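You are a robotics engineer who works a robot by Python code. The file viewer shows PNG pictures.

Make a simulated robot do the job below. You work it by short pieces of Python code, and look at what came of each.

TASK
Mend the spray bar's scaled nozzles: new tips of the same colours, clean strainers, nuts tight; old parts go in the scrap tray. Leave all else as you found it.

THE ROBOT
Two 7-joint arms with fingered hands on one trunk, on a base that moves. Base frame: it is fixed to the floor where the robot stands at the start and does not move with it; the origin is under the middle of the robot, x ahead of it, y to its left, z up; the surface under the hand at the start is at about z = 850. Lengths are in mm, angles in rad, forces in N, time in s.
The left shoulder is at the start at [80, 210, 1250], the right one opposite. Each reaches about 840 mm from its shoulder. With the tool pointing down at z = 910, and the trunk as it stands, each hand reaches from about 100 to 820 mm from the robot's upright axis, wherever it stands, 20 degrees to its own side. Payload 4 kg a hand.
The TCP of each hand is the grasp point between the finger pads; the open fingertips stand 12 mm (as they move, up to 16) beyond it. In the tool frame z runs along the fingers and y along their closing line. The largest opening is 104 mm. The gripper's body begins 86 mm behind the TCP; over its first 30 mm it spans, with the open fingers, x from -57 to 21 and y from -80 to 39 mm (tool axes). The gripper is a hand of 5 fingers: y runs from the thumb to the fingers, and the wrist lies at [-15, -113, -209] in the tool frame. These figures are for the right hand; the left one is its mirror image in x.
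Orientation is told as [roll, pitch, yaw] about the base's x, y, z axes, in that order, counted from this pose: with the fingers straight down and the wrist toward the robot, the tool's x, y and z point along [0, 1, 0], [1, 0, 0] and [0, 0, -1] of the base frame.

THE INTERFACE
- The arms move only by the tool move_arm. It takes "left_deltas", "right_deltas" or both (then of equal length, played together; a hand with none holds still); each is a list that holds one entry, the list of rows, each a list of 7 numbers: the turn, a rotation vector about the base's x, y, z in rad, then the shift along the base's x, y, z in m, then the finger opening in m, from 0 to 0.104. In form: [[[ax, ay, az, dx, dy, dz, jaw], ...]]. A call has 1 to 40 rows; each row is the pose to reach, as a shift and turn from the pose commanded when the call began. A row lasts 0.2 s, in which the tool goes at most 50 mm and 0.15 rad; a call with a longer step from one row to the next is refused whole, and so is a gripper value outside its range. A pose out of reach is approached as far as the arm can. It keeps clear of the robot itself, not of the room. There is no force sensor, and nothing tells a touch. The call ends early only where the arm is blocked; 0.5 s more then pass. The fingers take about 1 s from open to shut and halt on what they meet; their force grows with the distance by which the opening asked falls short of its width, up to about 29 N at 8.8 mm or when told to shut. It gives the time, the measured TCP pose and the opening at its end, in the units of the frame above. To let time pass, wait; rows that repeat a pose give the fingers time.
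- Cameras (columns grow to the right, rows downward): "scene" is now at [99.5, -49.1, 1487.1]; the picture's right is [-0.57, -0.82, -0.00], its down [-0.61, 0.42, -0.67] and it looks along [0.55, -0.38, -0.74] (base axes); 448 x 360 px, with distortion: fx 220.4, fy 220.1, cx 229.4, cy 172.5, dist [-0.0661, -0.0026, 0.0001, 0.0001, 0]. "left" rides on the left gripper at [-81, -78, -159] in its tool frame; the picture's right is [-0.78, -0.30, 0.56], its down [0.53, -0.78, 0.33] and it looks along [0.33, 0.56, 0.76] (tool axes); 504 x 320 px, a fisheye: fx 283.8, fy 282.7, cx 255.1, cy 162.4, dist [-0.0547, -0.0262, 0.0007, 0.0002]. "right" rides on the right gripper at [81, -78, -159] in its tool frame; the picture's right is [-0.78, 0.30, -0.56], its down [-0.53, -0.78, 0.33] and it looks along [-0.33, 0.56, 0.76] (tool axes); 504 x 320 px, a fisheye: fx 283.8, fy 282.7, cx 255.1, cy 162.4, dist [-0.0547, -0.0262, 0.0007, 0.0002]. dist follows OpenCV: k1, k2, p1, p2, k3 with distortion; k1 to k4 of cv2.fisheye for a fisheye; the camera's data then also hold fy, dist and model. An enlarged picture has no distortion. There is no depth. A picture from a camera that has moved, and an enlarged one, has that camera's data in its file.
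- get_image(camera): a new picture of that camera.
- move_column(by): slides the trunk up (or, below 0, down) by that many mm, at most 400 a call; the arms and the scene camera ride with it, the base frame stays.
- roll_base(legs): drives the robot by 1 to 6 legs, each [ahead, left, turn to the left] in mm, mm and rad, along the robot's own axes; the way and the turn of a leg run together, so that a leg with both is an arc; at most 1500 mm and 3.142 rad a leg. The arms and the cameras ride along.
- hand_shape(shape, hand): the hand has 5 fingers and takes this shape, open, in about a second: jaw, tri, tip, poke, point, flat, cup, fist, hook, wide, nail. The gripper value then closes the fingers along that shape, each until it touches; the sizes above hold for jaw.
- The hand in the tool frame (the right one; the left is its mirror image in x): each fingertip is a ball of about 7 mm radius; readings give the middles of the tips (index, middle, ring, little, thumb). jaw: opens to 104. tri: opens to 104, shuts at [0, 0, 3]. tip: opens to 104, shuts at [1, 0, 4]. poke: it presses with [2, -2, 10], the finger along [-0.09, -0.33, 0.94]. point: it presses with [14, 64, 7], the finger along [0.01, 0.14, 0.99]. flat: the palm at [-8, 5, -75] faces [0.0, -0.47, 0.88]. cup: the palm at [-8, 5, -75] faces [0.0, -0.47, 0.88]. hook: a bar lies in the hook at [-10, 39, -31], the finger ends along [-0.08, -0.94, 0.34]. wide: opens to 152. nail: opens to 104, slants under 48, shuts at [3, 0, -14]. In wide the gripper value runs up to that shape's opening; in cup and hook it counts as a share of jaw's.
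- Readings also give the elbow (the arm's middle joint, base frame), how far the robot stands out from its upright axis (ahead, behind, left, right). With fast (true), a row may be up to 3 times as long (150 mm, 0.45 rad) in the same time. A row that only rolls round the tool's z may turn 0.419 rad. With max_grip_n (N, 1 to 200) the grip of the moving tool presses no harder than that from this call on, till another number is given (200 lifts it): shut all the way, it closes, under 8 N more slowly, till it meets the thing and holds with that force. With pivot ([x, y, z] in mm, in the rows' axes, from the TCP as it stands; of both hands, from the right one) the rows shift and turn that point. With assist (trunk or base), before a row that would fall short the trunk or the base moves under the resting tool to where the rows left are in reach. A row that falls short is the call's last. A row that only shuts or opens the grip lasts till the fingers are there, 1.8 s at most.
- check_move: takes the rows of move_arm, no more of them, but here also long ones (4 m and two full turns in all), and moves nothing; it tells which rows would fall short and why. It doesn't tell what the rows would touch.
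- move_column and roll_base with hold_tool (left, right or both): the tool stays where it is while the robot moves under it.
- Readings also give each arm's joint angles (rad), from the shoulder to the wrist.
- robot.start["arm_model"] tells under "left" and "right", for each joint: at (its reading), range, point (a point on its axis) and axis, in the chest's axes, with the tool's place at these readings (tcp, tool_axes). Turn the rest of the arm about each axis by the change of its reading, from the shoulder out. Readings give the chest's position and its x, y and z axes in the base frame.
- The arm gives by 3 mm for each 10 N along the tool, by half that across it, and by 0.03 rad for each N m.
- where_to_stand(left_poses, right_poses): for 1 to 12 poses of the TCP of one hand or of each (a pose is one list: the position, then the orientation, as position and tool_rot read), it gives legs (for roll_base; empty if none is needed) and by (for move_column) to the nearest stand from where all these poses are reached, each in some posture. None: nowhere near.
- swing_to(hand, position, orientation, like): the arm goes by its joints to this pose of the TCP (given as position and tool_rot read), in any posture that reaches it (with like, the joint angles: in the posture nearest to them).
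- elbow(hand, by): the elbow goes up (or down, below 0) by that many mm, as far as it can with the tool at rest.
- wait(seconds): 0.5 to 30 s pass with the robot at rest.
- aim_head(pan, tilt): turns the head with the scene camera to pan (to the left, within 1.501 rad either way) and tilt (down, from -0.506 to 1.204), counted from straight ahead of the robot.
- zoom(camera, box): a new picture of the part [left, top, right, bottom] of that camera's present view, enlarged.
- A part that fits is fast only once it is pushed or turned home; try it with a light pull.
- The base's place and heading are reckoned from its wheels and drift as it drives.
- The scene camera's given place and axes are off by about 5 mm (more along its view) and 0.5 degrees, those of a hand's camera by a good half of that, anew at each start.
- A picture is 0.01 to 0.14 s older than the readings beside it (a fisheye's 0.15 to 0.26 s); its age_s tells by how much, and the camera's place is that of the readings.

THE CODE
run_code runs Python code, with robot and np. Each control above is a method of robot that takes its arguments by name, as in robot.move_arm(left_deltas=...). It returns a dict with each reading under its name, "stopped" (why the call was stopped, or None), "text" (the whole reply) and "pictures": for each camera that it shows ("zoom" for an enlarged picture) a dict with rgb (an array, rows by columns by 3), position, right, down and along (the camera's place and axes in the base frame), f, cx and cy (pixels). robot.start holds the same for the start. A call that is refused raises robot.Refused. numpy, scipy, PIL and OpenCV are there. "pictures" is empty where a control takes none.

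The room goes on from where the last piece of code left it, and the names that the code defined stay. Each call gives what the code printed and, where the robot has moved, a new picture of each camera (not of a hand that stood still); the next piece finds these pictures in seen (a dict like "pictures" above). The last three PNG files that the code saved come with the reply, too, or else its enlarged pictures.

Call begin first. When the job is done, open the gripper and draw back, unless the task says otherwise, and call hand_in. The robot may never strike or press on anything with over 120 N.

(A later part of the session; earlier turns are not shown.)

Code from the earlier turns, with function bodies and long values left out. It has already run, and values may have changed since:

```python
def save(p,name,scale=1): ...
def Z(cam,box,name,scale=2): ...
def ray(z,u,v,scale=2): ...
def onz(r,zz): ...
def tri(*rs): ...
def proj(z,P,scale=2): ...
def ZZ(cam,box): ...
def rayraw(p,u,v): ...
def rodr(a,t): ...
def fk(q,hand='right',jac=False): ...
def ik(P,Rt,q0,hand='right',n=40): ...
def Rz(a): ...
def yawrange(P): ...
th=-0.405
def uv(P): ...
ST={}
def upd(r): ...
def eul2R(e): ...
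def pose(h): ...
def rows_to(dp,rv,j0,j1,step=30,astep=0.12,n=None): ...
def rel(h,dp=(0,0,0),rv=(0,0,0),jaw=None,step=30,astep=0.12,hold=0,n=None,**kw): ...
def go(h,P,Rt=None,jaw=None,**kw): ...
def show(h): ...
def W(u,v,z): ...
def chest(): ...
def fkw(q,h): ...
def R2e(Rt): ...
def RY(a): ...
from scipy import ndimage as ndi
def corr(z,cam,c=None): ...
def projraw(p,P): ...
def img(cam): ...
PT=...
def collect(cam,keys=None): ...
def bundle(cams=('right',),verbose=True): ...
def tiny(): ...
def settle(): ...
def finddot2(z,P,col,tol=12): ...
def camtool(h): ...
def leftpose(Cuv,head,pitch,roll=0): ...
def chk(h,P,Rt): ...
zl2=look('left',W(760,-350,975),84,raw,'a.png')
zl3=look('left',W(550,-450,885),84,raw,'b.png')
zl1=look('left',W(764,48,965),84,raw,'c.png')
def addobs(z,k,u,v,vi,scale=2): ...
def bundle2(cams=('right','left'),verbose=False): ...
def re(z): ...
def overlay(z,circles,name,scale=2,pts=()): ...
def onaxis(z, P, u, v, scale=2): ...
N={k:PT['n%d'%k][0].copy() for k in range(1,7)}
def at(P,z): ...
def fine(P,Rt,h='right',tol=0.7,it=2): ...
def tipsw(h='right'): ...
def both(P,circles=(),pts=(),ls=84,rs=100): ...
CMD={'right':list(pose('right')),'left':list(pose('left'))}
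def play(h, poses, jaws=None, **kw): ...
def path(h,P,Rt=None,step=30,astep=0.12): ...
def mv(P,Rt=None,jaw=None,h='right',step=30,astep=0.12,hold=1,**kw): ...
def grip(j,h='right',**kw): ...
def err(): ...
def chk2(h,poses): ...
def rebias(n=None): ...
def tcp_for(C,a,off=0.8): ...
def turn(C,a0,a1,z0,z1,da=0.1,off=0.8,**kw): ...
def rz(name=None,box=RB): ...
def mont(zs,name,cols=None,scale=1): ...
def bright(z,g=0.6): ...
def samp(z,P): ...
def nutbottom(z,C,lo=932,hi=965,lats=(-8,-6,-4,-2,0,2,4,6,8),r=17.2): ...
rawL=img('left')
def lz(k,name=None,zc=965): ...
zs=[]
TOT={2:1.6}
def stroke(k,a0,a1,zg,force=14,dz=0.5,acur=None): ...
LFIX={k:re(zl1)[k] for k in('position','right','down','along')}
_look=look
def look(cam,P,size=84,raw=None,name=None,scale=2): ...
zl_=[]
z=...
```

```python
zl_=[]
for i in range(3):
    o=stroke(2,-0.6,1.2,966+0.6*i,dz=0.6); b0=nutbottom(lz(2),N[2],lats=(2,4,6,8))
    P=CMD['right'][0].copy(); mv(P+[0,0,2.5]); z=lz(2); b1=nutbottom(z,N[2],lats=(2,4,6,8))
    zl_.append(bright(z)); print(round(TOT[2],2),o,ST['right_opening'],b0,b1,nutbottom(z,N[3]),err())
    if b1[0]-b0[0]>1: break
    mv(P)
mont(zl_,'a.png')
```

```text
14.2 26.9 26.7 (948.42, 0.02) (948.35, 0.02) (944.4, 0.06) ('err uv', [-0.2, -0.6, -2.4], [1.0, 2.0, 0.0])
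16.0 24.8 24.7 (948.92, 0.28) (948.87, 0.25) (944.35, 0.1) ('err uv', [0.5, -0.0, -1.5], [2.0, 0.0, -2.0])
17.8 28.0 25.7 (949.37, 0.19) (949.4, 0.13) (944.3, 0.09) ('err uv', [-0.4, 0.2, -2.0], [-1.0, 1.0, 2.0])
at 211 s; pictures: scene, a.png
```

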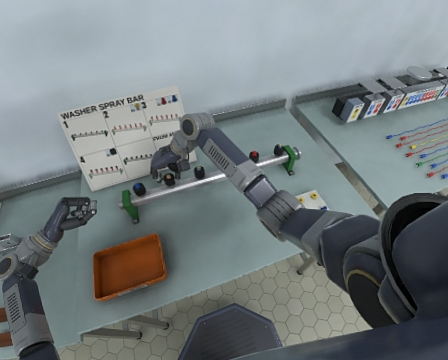

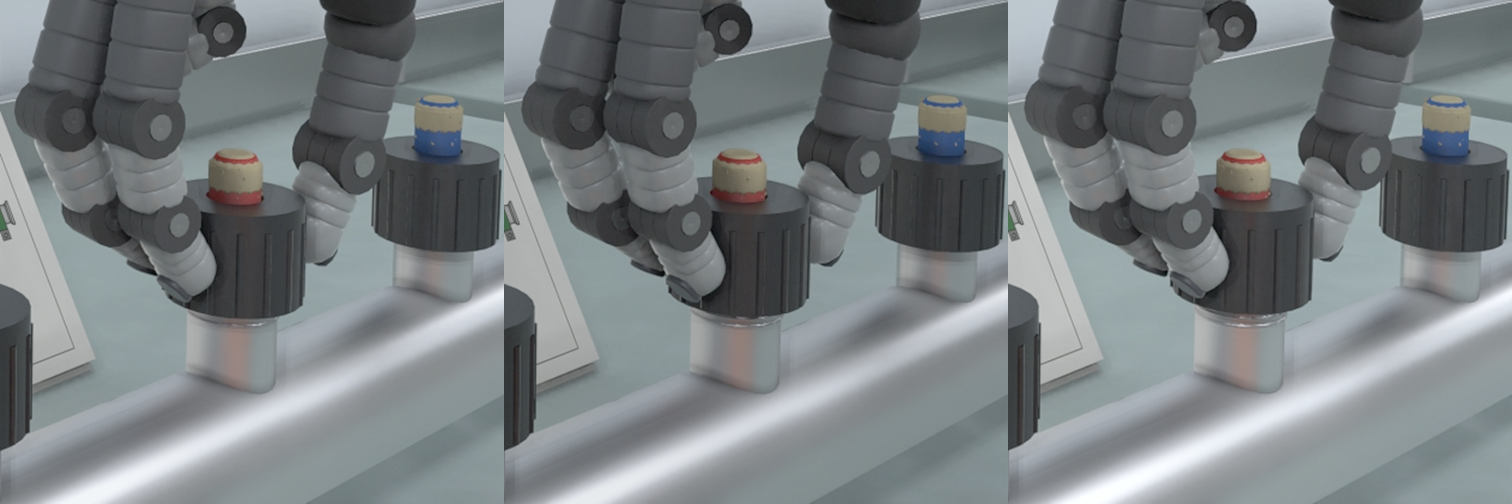

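```python
zl_=[]
for i in range(3):
    o=stroke(2,-0.6,1.2,968+0.6*i,dz=0.6); b0=nutbottom(lz(2),N[2],lats=(2,4,6,8))
    P=CMD['right'][0].copy(); mv(P+[0,0,2.5]); z=lz(2); b1=nutbottom(z,N[2],lats=(2,4,6,8))
    zl_.append(bright(z)); print(round(TOT[2],2),o,ST['right_opening'],b0,b1,nutbottom(z,N[3]),err())
    if b1[0]-b0[0]>1: break
    mv(P)
mont(zl_,'a.png')
```

```text
19.6 25.9 26.3 (950.15, 0.04) (951.15, 0.45) (944.25, 0.05) ('err uv', [0.9, 0.7, 0.7], [-1.0, 2.0, -3.0])
21.4 28.7 28.2 (950.77, 0.28) (951.12, 0.23) (944.2, 0.07) ('err uv', [0.5, 0.4, -1.0], [1.0, 3.0, -5.0])
23.2 26.6 26.3 (950.97, 0.18) (952.7, 0.21) (944.35, 0.09) ('err uv', [0.9, 0.3, 0.6], [3.0, 1.0, 3.0])
at 244 s; pictures: scene, right, a.png
```

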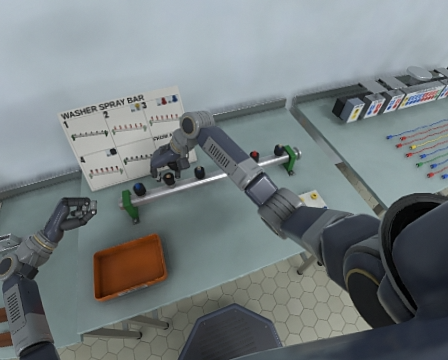

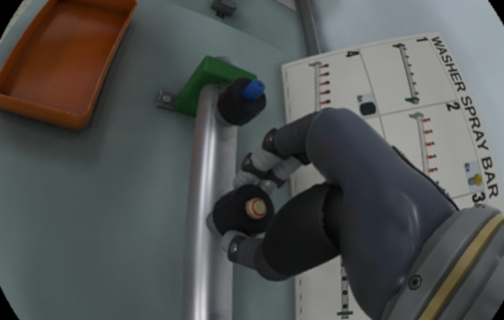

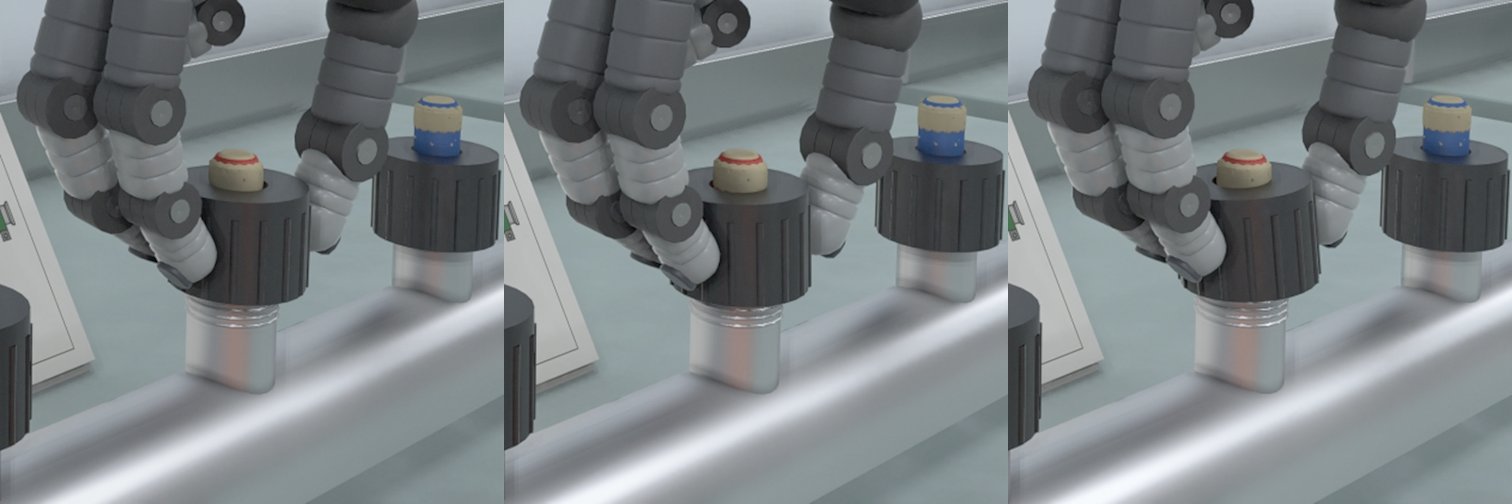

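```python
mv(CMD['right'][0]-[0,0,2.5]); grip(48); z0=lz(2); print(nutbottom(z0,N[2],lats=(2,4,6,8)))
turn(N[2],1.2,0.0,969.5,969,da=0.15); grip(0,max_grip_n=6); settle(); print(ST['right_opening'],ST['right_fingertips'])
z1=lz(2); r1=rz()
turn(N[2],0.0,0.4,969,969.5); mv(CMD['right'][0]+[0,0,5],step=2.5); z2=lz(2); r2=rz(); print(nutbottom(z2,N[2]),err())
mont([bright(z) for z in (z0,z1,z2,r1,r2)],'a.png')
```

```text
(949.62, 0.26)
29.0 [[7.4, 21.5, 3.4], [-9.6, 21.7, 3.9], [-24.9, -5.0, -63.7], [-36.3, -6.5, -69.0], [0.4, -22.9, 2.9]]
(955.35, 0.51) ('err uv', [-1.7, 0.3, -1.0], [-2.0, -4.0, -0.0])
at 253 s; pictures: scene, right, a.png
```

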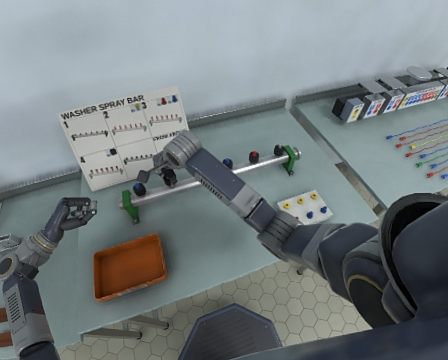

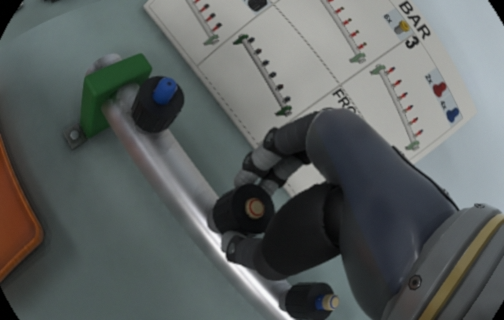

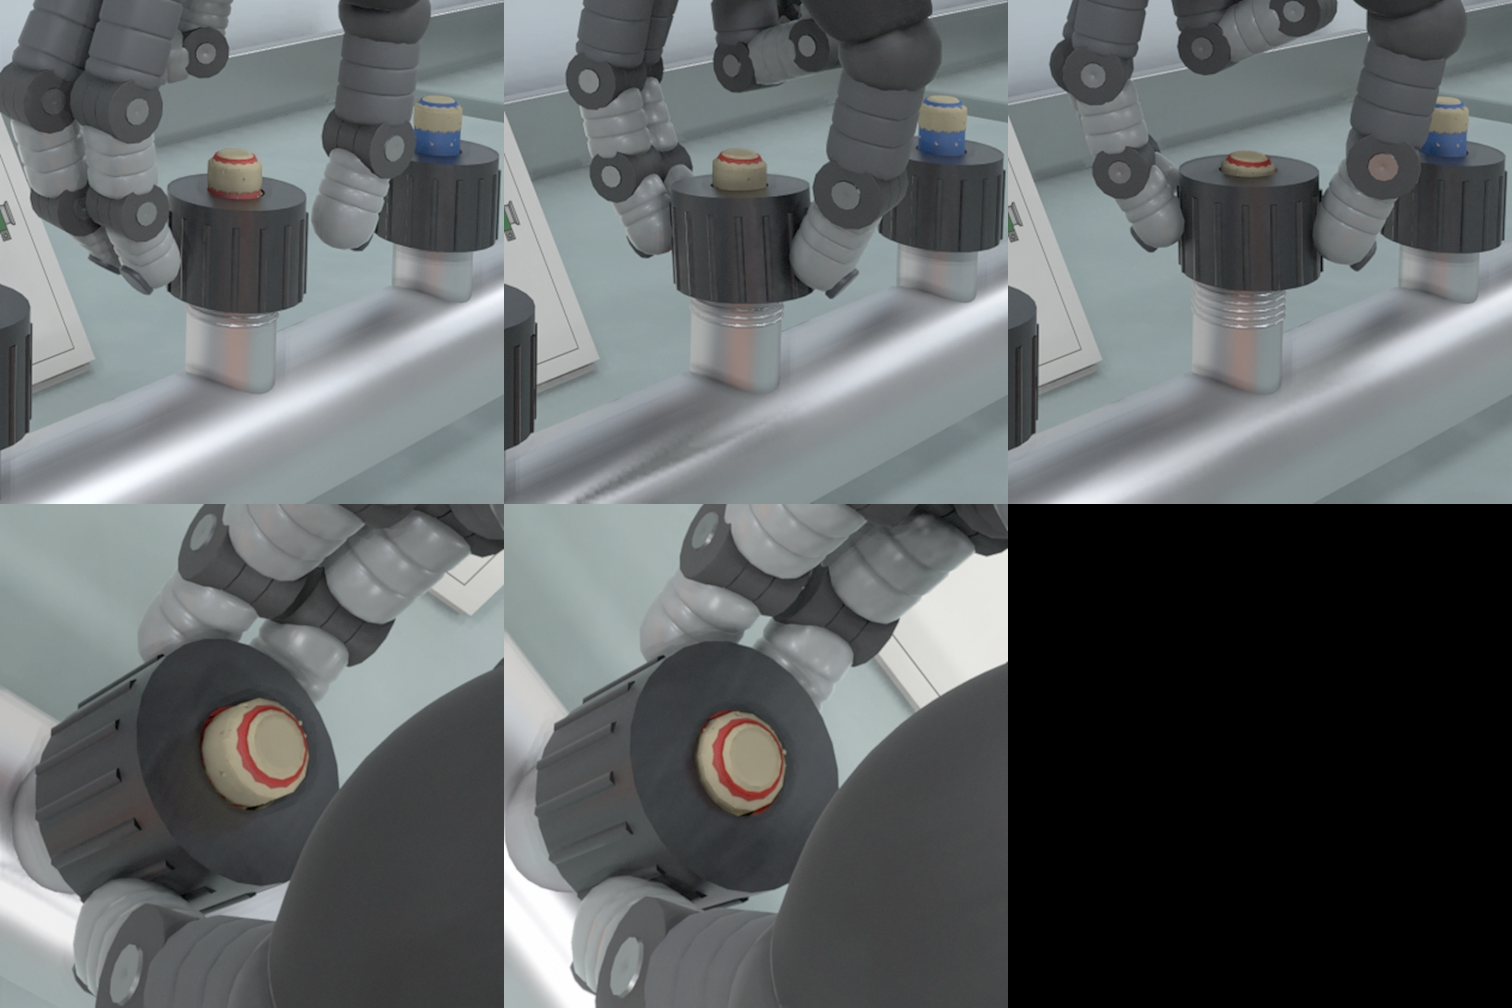

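```python
zs=[]
mv(CMD['right'][0]+W(1.1,0.7,0))
for dz in (5,8,25):
    mv(CMD['right'][0]+[0,0,dz],step=3); zs.append(lz(2)); print(err())
mont([bright(z) for z in zs],'a.png'); save(zs[-1],'b.png',2); rz('c.png')
```

```text
('err uv', [-1.1, 1.1, 0.8], [0.0, -3.0, -2.0])
('err uv', [-1.7, -0.4, -0.4], [0.0, -3.0, -2.0])
('err uv', [0.3, 0.6, 0.0], [0.0, -3.0, -2.0])
at 257 s; pictures: scene, right, a.png, b.png, c.png
```

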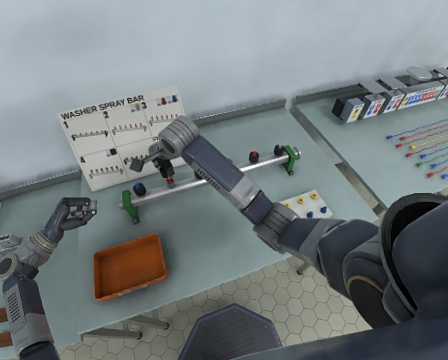

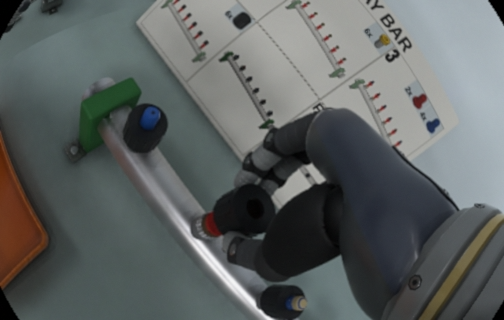

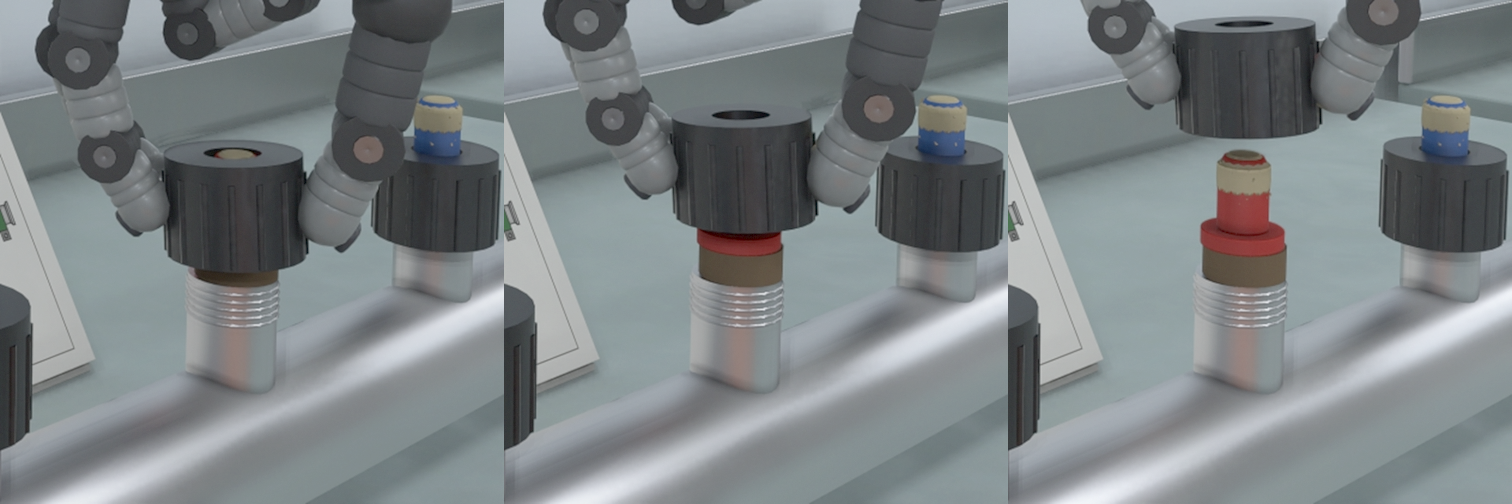

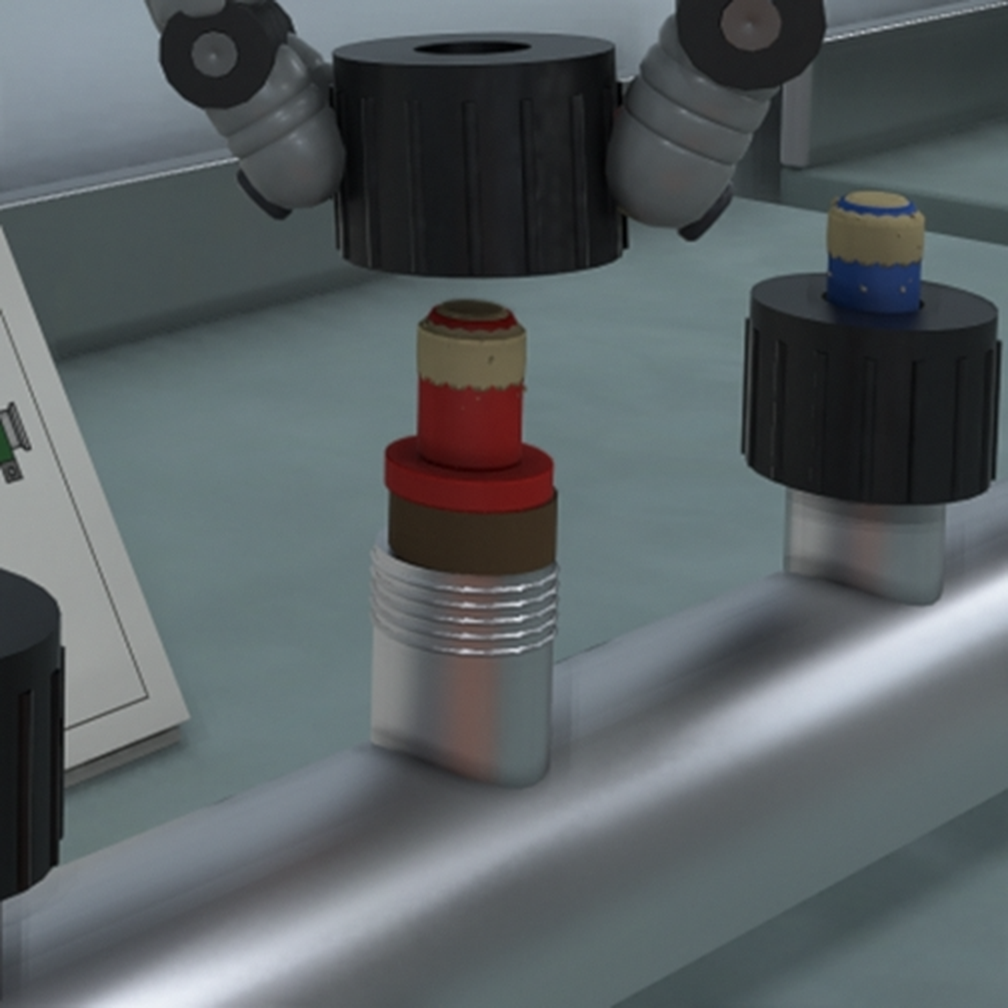

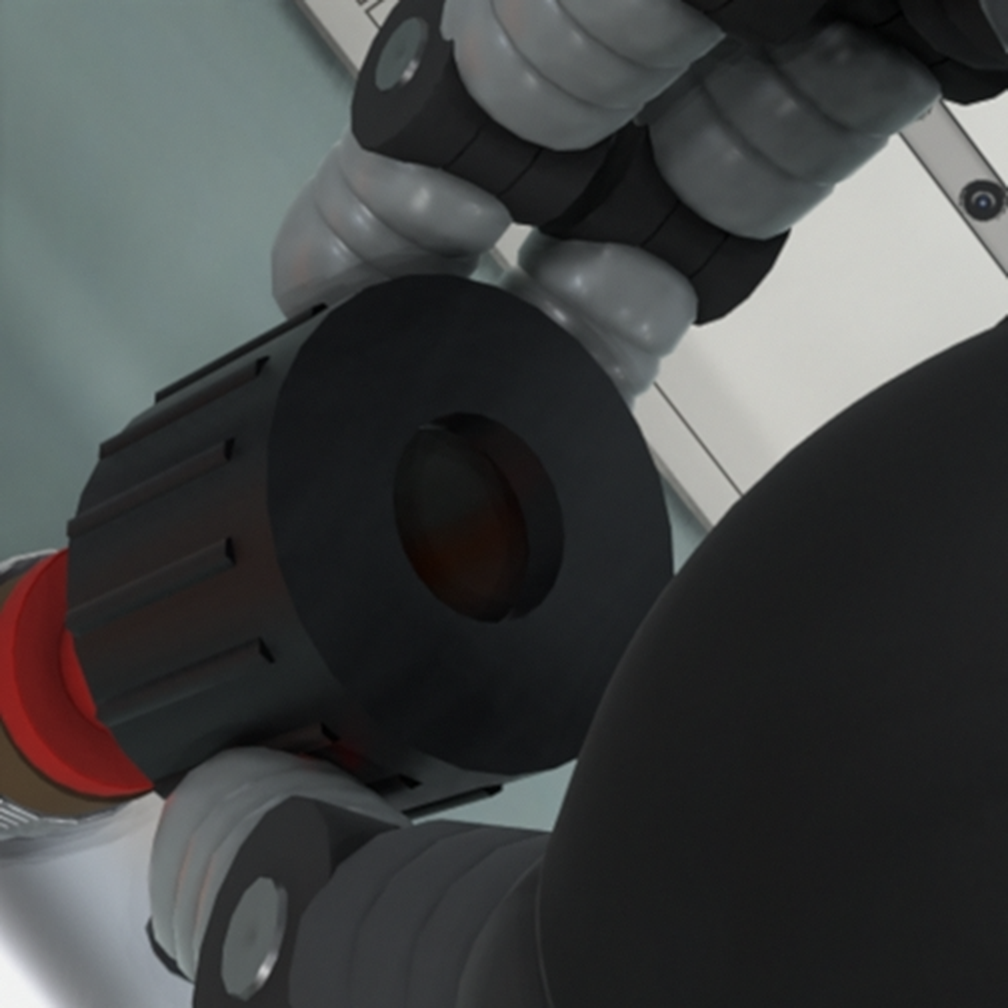

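```python
z=zs[-1]; P=N[2]
def front(z,P,r,u,v,scale=2):
    n=z['position']-P; n[2]=0; n/=np.linalg.norm(n); return round(onaxis(z,P+n*r,u,v,scale)[1],2)
print('flange top',front(z,P,10.3,468,480),'flange bot',front(z,P,10.3,468,511),'collar bot',front(z,P,10.3,468,574),'top',onaxis(z,P,472,308),'nut bot',front(z,P,17.2,480,276))
for nm,q in dict(flL=(386,470),flR=(553,478),colL=(389,525),colR=(557,530),bodyL=(372,690),bodyR=(551,700),thrL=(370,580),thrR=(559,595)).items(): print(nm,onaxis(z,P,*q))
z=re(zl3)
for nm,P,r,q in [('tip top',PT['tr'][0],0,(622,451)),('flange top',PT['tr'][0],10.3,(616,511)),('flange bot',PT['tr'][0],10.3,(616,520))]: print(nm,front(z,P,r,*q))
c=onz(ray(z,724,557),876); print('corner',uv(c),front(z,c,0,715,623))
print(CMD['right'][0])
PARK={2:W(625,-90,0),3:W(625,-180,0),6:W(640,-280,0)}
mv(at(CMD['right'][0],1025)); mv(at(PARK[2],1025),RY(0.4)); mv(at(PARK[2],885),step=25); print(err(),ST['right_elbow'],ST['right_joint angles'])
z=look('left',at(PARK[2],865),84,name='l.png'); rz('r.png')
```

```text
flange top 966.17 flange bot 962.16 collar bot 954.0 top [  0.25 985.65] nut bot 994.05
flL [ -9.94 963.42]
flR [ 10.91 964.1 ]
colL [ -9.38 956.1 ]
colR [ 11.62 957.29]
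bodyL [-10.98 933.64]
bodyR [ 11.58 934.64]
thrL [-11.6  948.49]
thrR [ 12.13 948.72]
tip top 900.65
flange top 880.2
flange bot 876.77
corner [ 494.74 -378.2   876.  ] 851.39
[ 683.04 -348.51 1012.5 ]
('err uv', [-1.1, -2.0, 0.7], [-2.0, -2.0, -2.0]) [135.1, -362.0, 1008.7] [0.04, 0.04, -0.511, 1.756, -0.03, -1.143, 0.079]
at 261 s; pictures: scene, right, l.png, r.png
```

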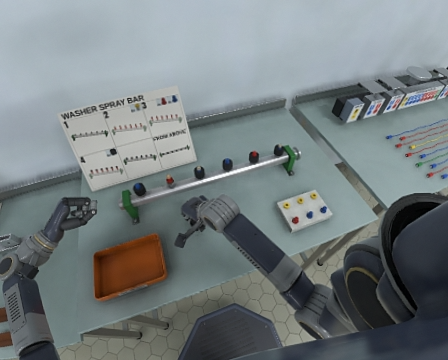

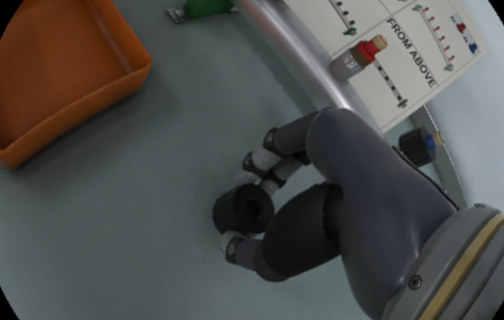

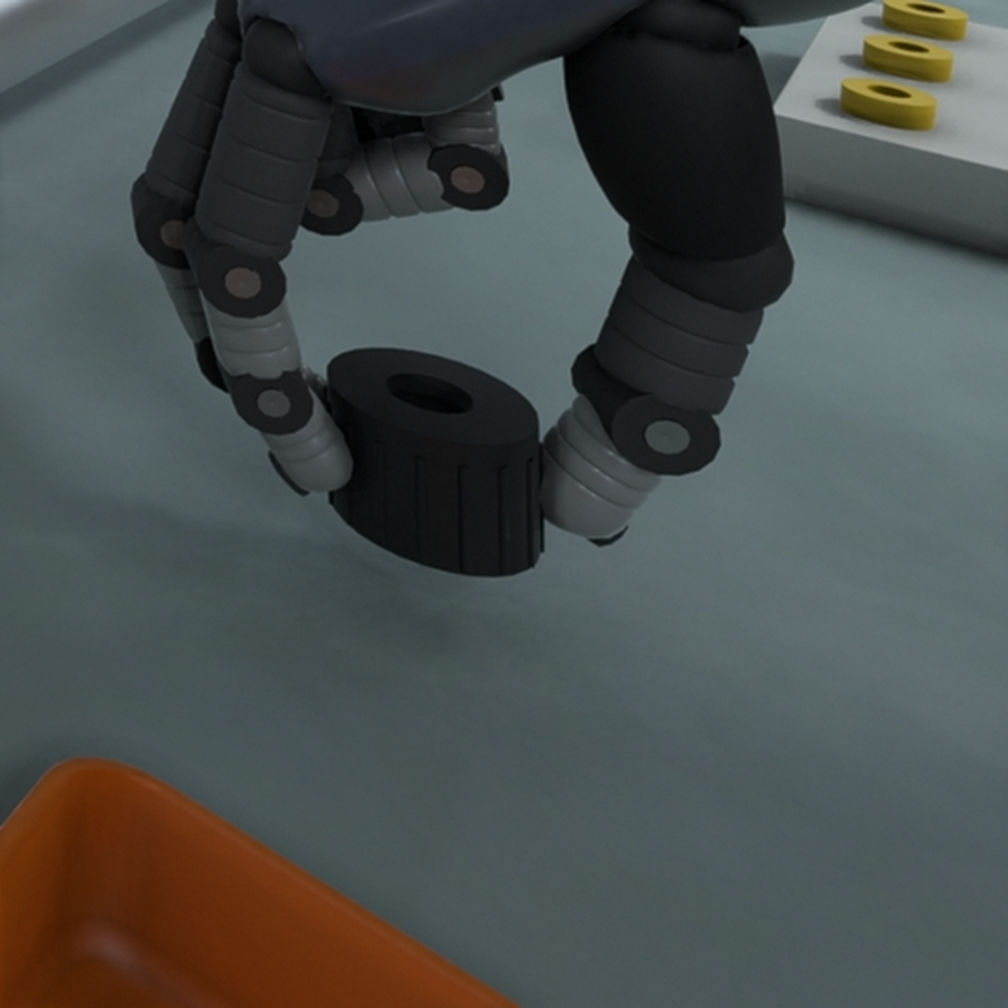

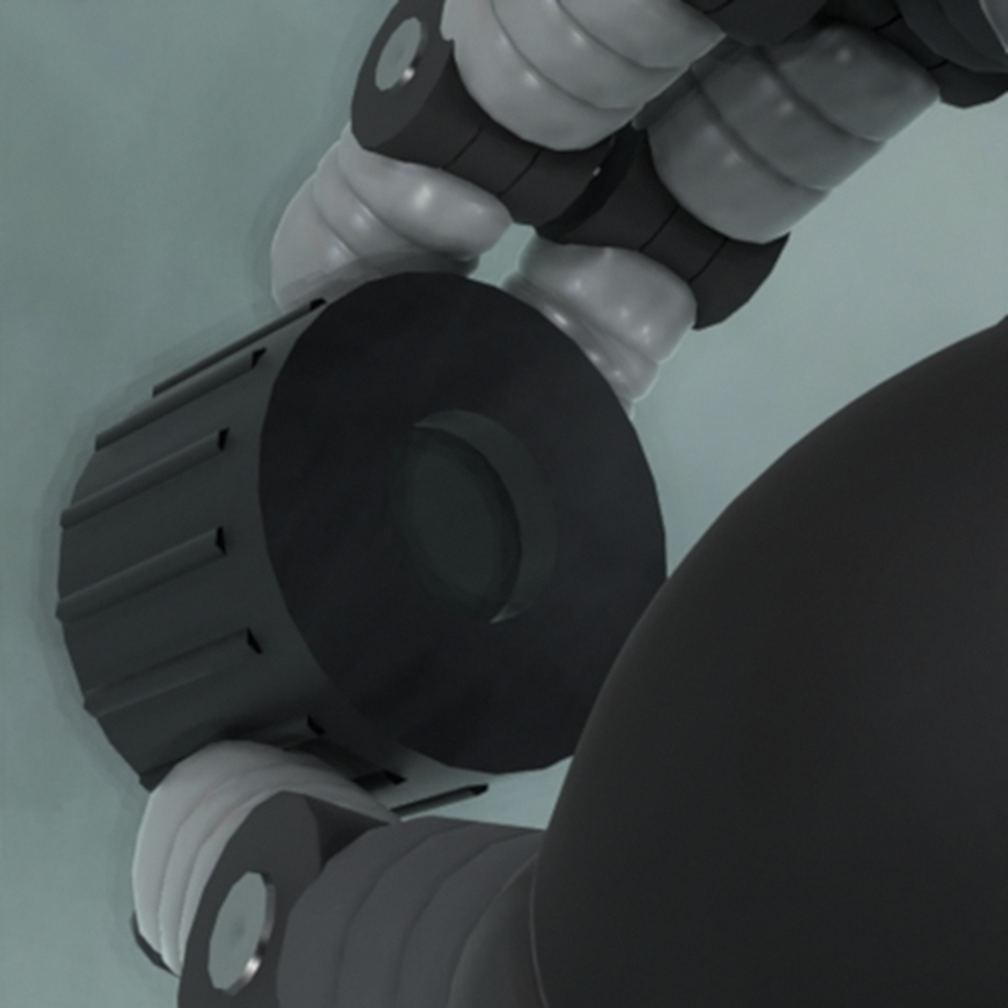

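```python
zs=[]
for h in (874,871,869,867):
    mv(at(PARK[2],h),step=5); z=look('left',at(PARK[2],865),84); zs.append(z); print(h,nutbottom(z,PARK[2],840,870),err())
mont(zs,'a.png',cols=2)
```

```text
874 (859.2, 0.52) ('err uv', [-0.9, -0.1, 1.0], [-1.0, -1.0, -2.0])
871 (855.05, 0.47) ('err uv', [-1.6, 1.0, 0.1], [0.0, -3.0, -2.0])
869 (852.4, 0.57) ('err uv', [-0.8, -0.1, 1.0], [0.0, -3.0, -2.0])
867 (850.25, 0.36) ('err uv', [-0.6, -0.8, 0.2], [0.0, -3.0, -2.0])
at 264 s; pictures: scene, right, a.png
```

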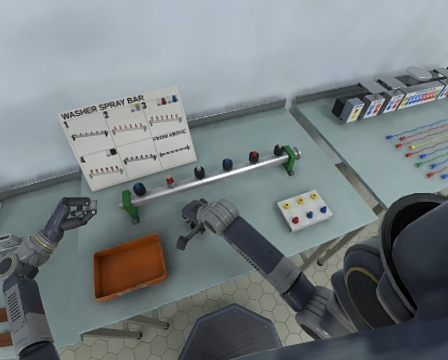

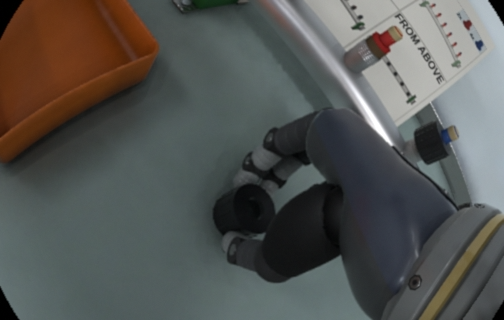

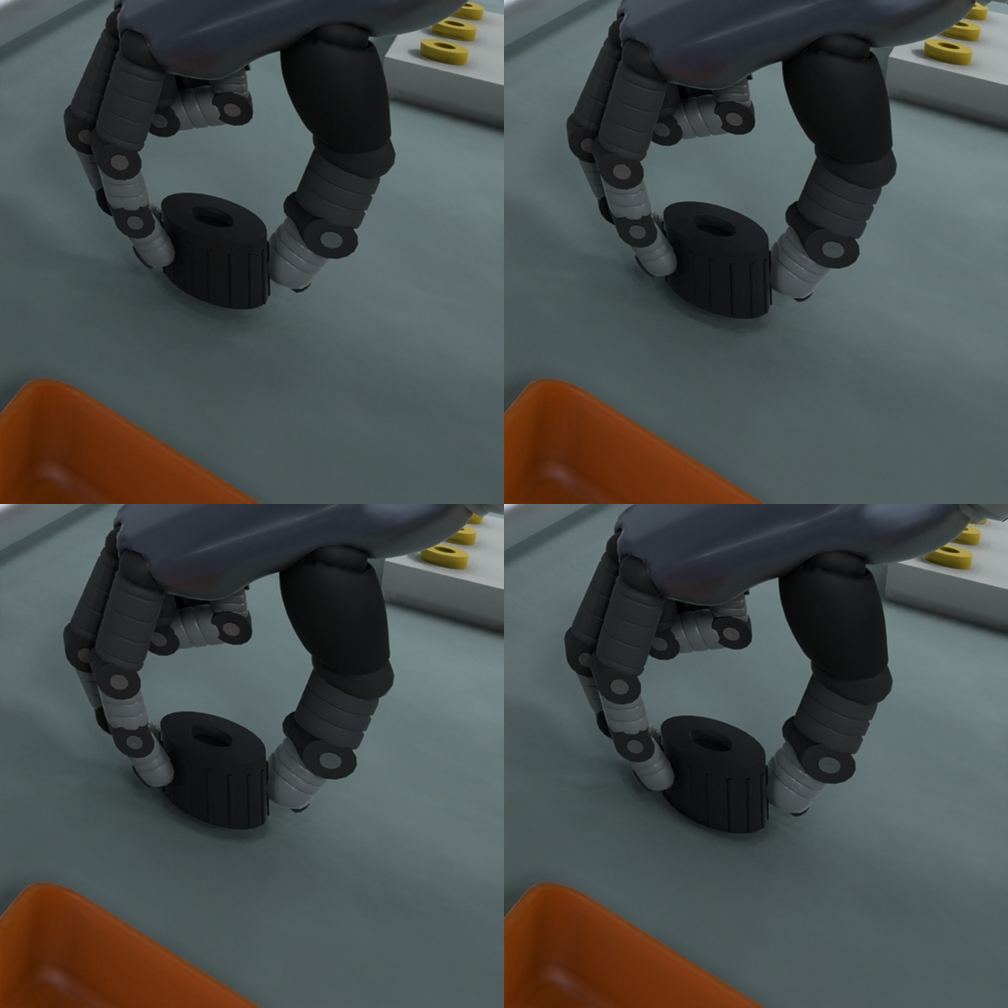

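```python
zs=[]
for h in (865.5,864):
    mv(at(PARK[2],h),step=5); z=look('left',at(PARK[2],865),84); zs.append(z); b=nutbottom(z,PARK[2],840,870); print(h,b,err())
mont(zs,'a.png',cols=2)
```

```text
865.5 (850.35, 0.45) ('err uv', [-1.1, 0.5, 1.6], [0.0, -3.0, -2.0])
864 (848.95, 0.67) ('err uv', [-0.5, 0.1, 1.7], [-1.0, -6.0, -2.0])
at 265 s; pictures: scene, a.png
```

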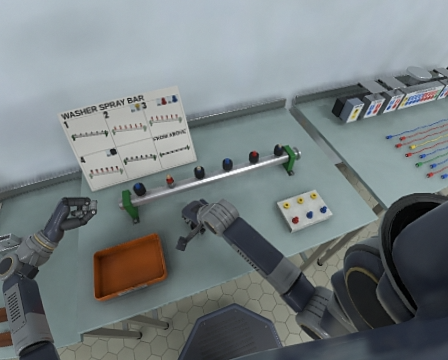

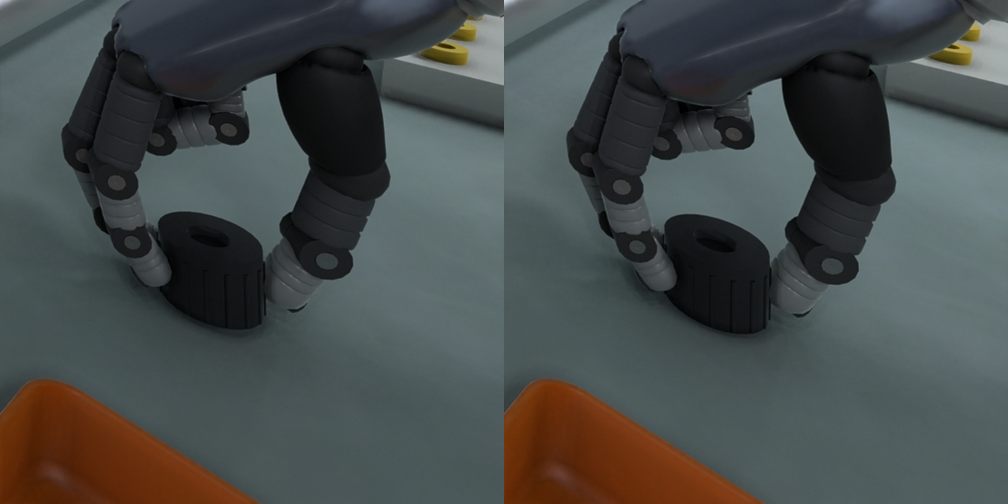

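```python
grip(50); z0=look('left',at(PARK[2],865),84); print(nutbottom(z0,PARK[2],840,870)); r0=rz()
mv(at(PARK[2],900),step=15); mv(at(PARK[2],1020),step=40)
C2=N[2]+W(-0.6,-0.4,0)
mv(tcp_for(at(C2,1010),0.4,1.8),RY(0.4),jaw=30)
mv(tcp_for(at(C2,981),0.4,1.8),step=10); print(err(),ST['right_fingertips']); z1=lz(2); r1=rz()
mont([bright(z) for z in (z0,r0,z1,r1)],'a.png',cols=2)
```

```text
(848.15, 1.0)
('err uv', [-0.3, -0.6, 0.3], [-2.0, -2.0, -2.0]) [[9.2, 22.6, 4.3], [-9.2, 21.9, 3.9], [-24.9, -6.8, -55.4], [-36.1, -8.0, -60.5], [-0.3, -23.7, 3.3]]
at 272 s; pictures: scene, right, a.png
```

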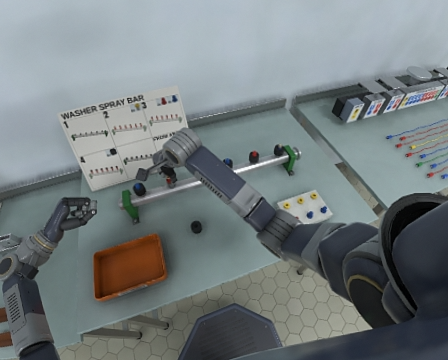

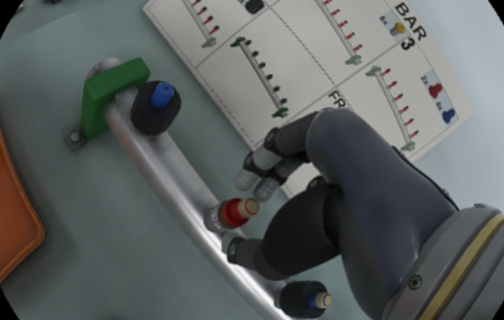

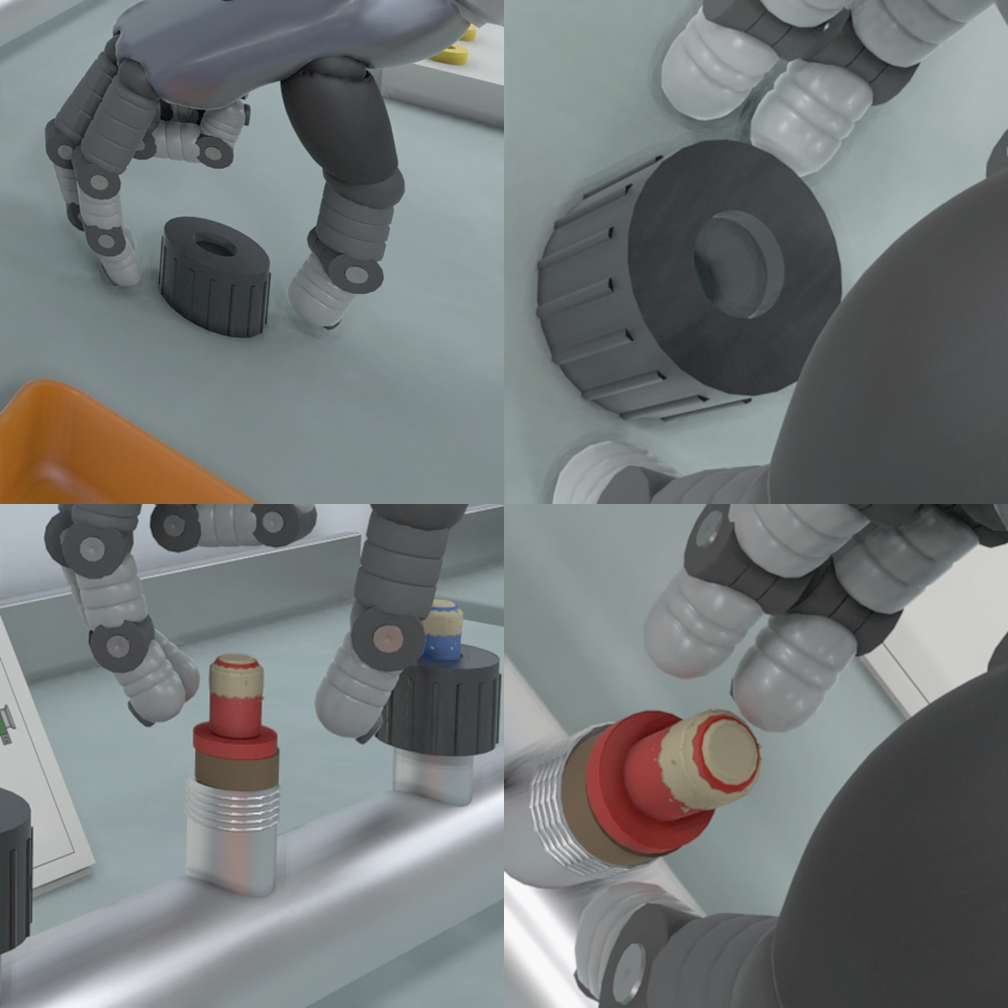

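```python
mv(tcp_for(at(C2,982),0.4,1.8)); grip(0,max_grip_n=4); settle(); print(ST['right_opening'],ST['right_fingertips']); z1=lz(2); r1=rz()
mv(CMD['right'][0]+[0,0,6],step=3); z2=lz(2); r2=rz()
mv(CMD['right'][0]+[0,0,14],step=5); z3=lz(2); r3=rz(); print(err(),ST['right_opening'],ST['right_fingertips'])
mont([bright(z) for z in (z1,z2,z3,r1,r2,r3)],'a.png'); save(z3,'b.png',2)
```

```text
5.5 [[9.3, 8.5, 3.8], [-7.3, 9.7, 4.2], [-25.8, -5.9, -61.7], [-35.5, -6.7, -66.8], [-0.2, -11.6, 2.2]]
('err uv', [-2.2, -0.1, 0.2], [0.0, -3.0, -2.0]) 5.8 [[9.3, 8.5, 3.8], [-9.0, 10.6, 3.3], [-25.3, -5.8, -62.0], [-35.5, -6.7, -66.8], [-0.2, -11.6, 2.2]]
at 277 s; pictures: scene, right, a.png, b.png
```

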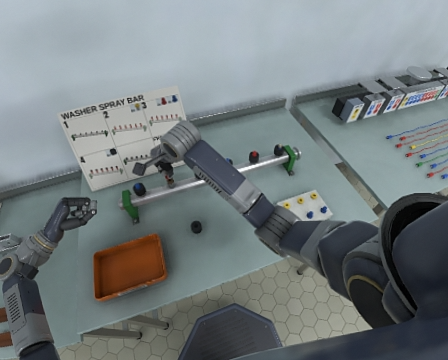

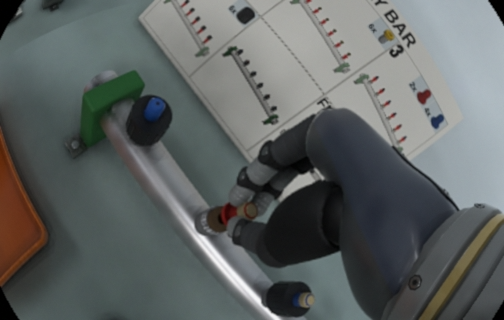

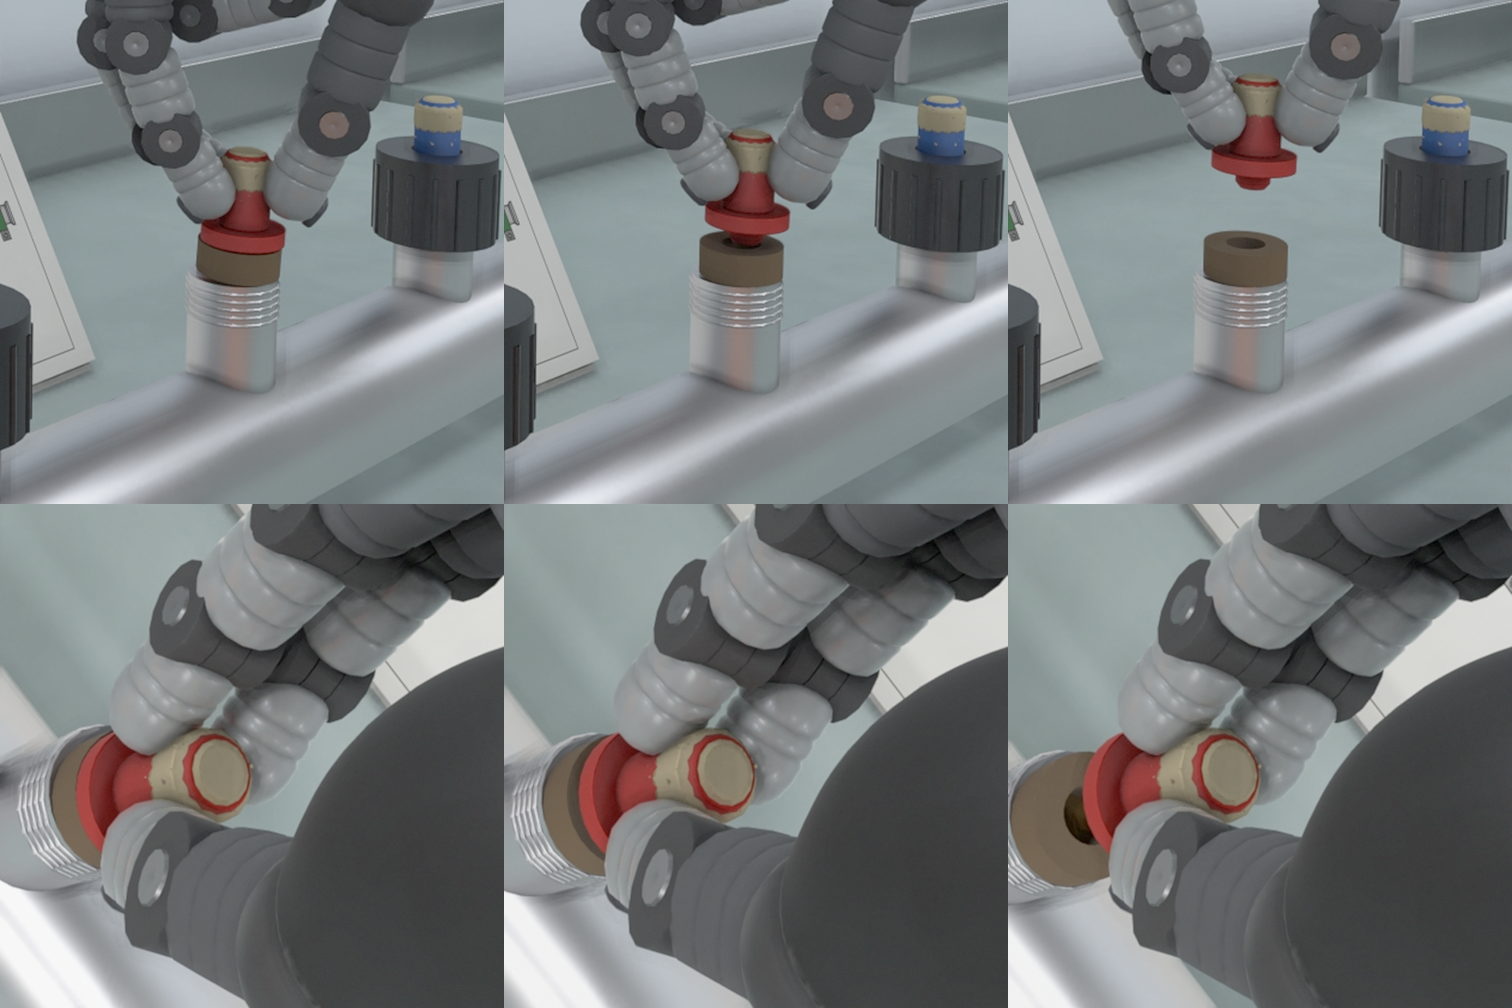

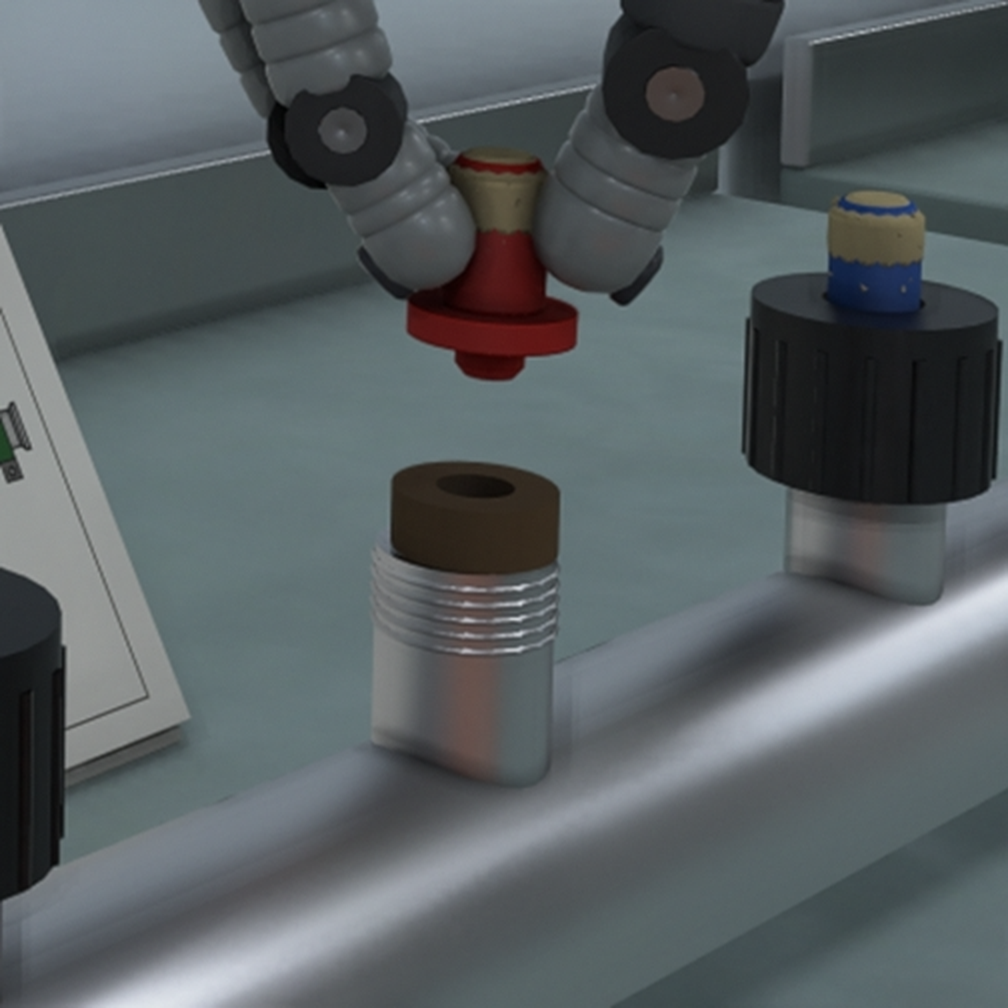

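```python
Ps=seen['scene']
for q in [(93,252),(159,234),(167,277),(95,301)]: print(uv(onz(rayraw(Ps,*q),878)))
mv(at(CMD['right'][0],1020)); mv(W(600,-20,1000),RY(0.4)); mv(W(570,20,940)); mv(W(565,85,915)); print(err(),ST['right_elbow'],ST['right_joint angles'])
save(img('left'),'a.png',2)
```

```text
[644.62 231.36 878.  ]
[635.18  25.91 878.  ]
[498.14  27.15 878.  ]
[499.4  229.08 878.  ]
('err uv', [-2.3, -0.7, 1.5], [-2.0, -2.0, -2.0]) [242.5, -365.0, 1027.2] [-0.44, 0.386, -0.742, 1.566, -0.197, -1.389, 0.794]
at 282 s; pictures: scene, right, a.png
```

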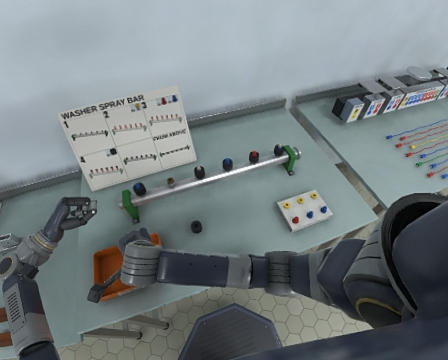

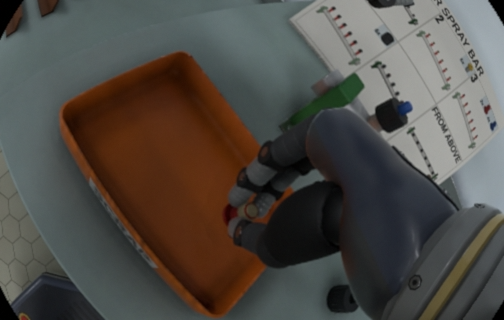

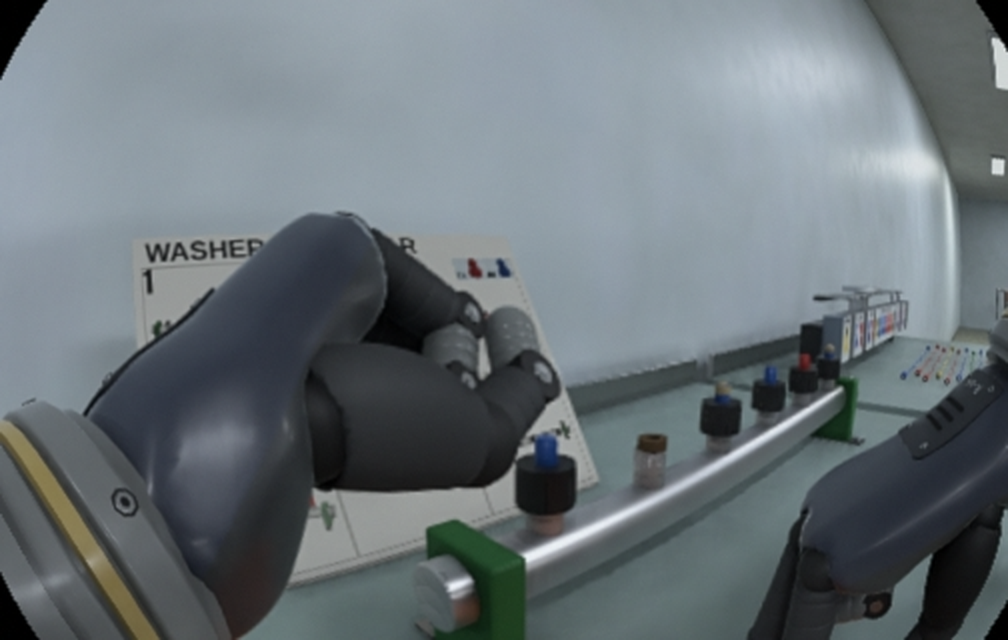

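```python
mv(W(565,95,878),step=15); grip(26); mv(W(565,95,915),step=15); r0=img('right')
mv(W(570,20,940)); mv(W(600,-20,1000))
mv(tcp_for(at(C2,1010),0.4,0),RY(0.4),jaw=34)
mv(tcp_for(at(C2,965),0.4,0),step=10); print(err(),ST['right_fingertips']); z1=lz(2); r1=rz()
save(r0,'b.png',2)
mont([bright(z) for z in (z1,r1)],'a.png',cols=2,scale=1.5)
```

```text
('err uv', [-0.1, -0.7, -1.1], [-1.0, -1.0, -3.0]) [[8.7, 24.3, 3.1], [-7.8, 23.6, 3.4], [-25.1, -6.6, -56.2], [-36.1, -8.1, -61.8], [-0.7, -24.6, 3.3]]
at 291 s; pictures: scene, right, b.png, a.png
```

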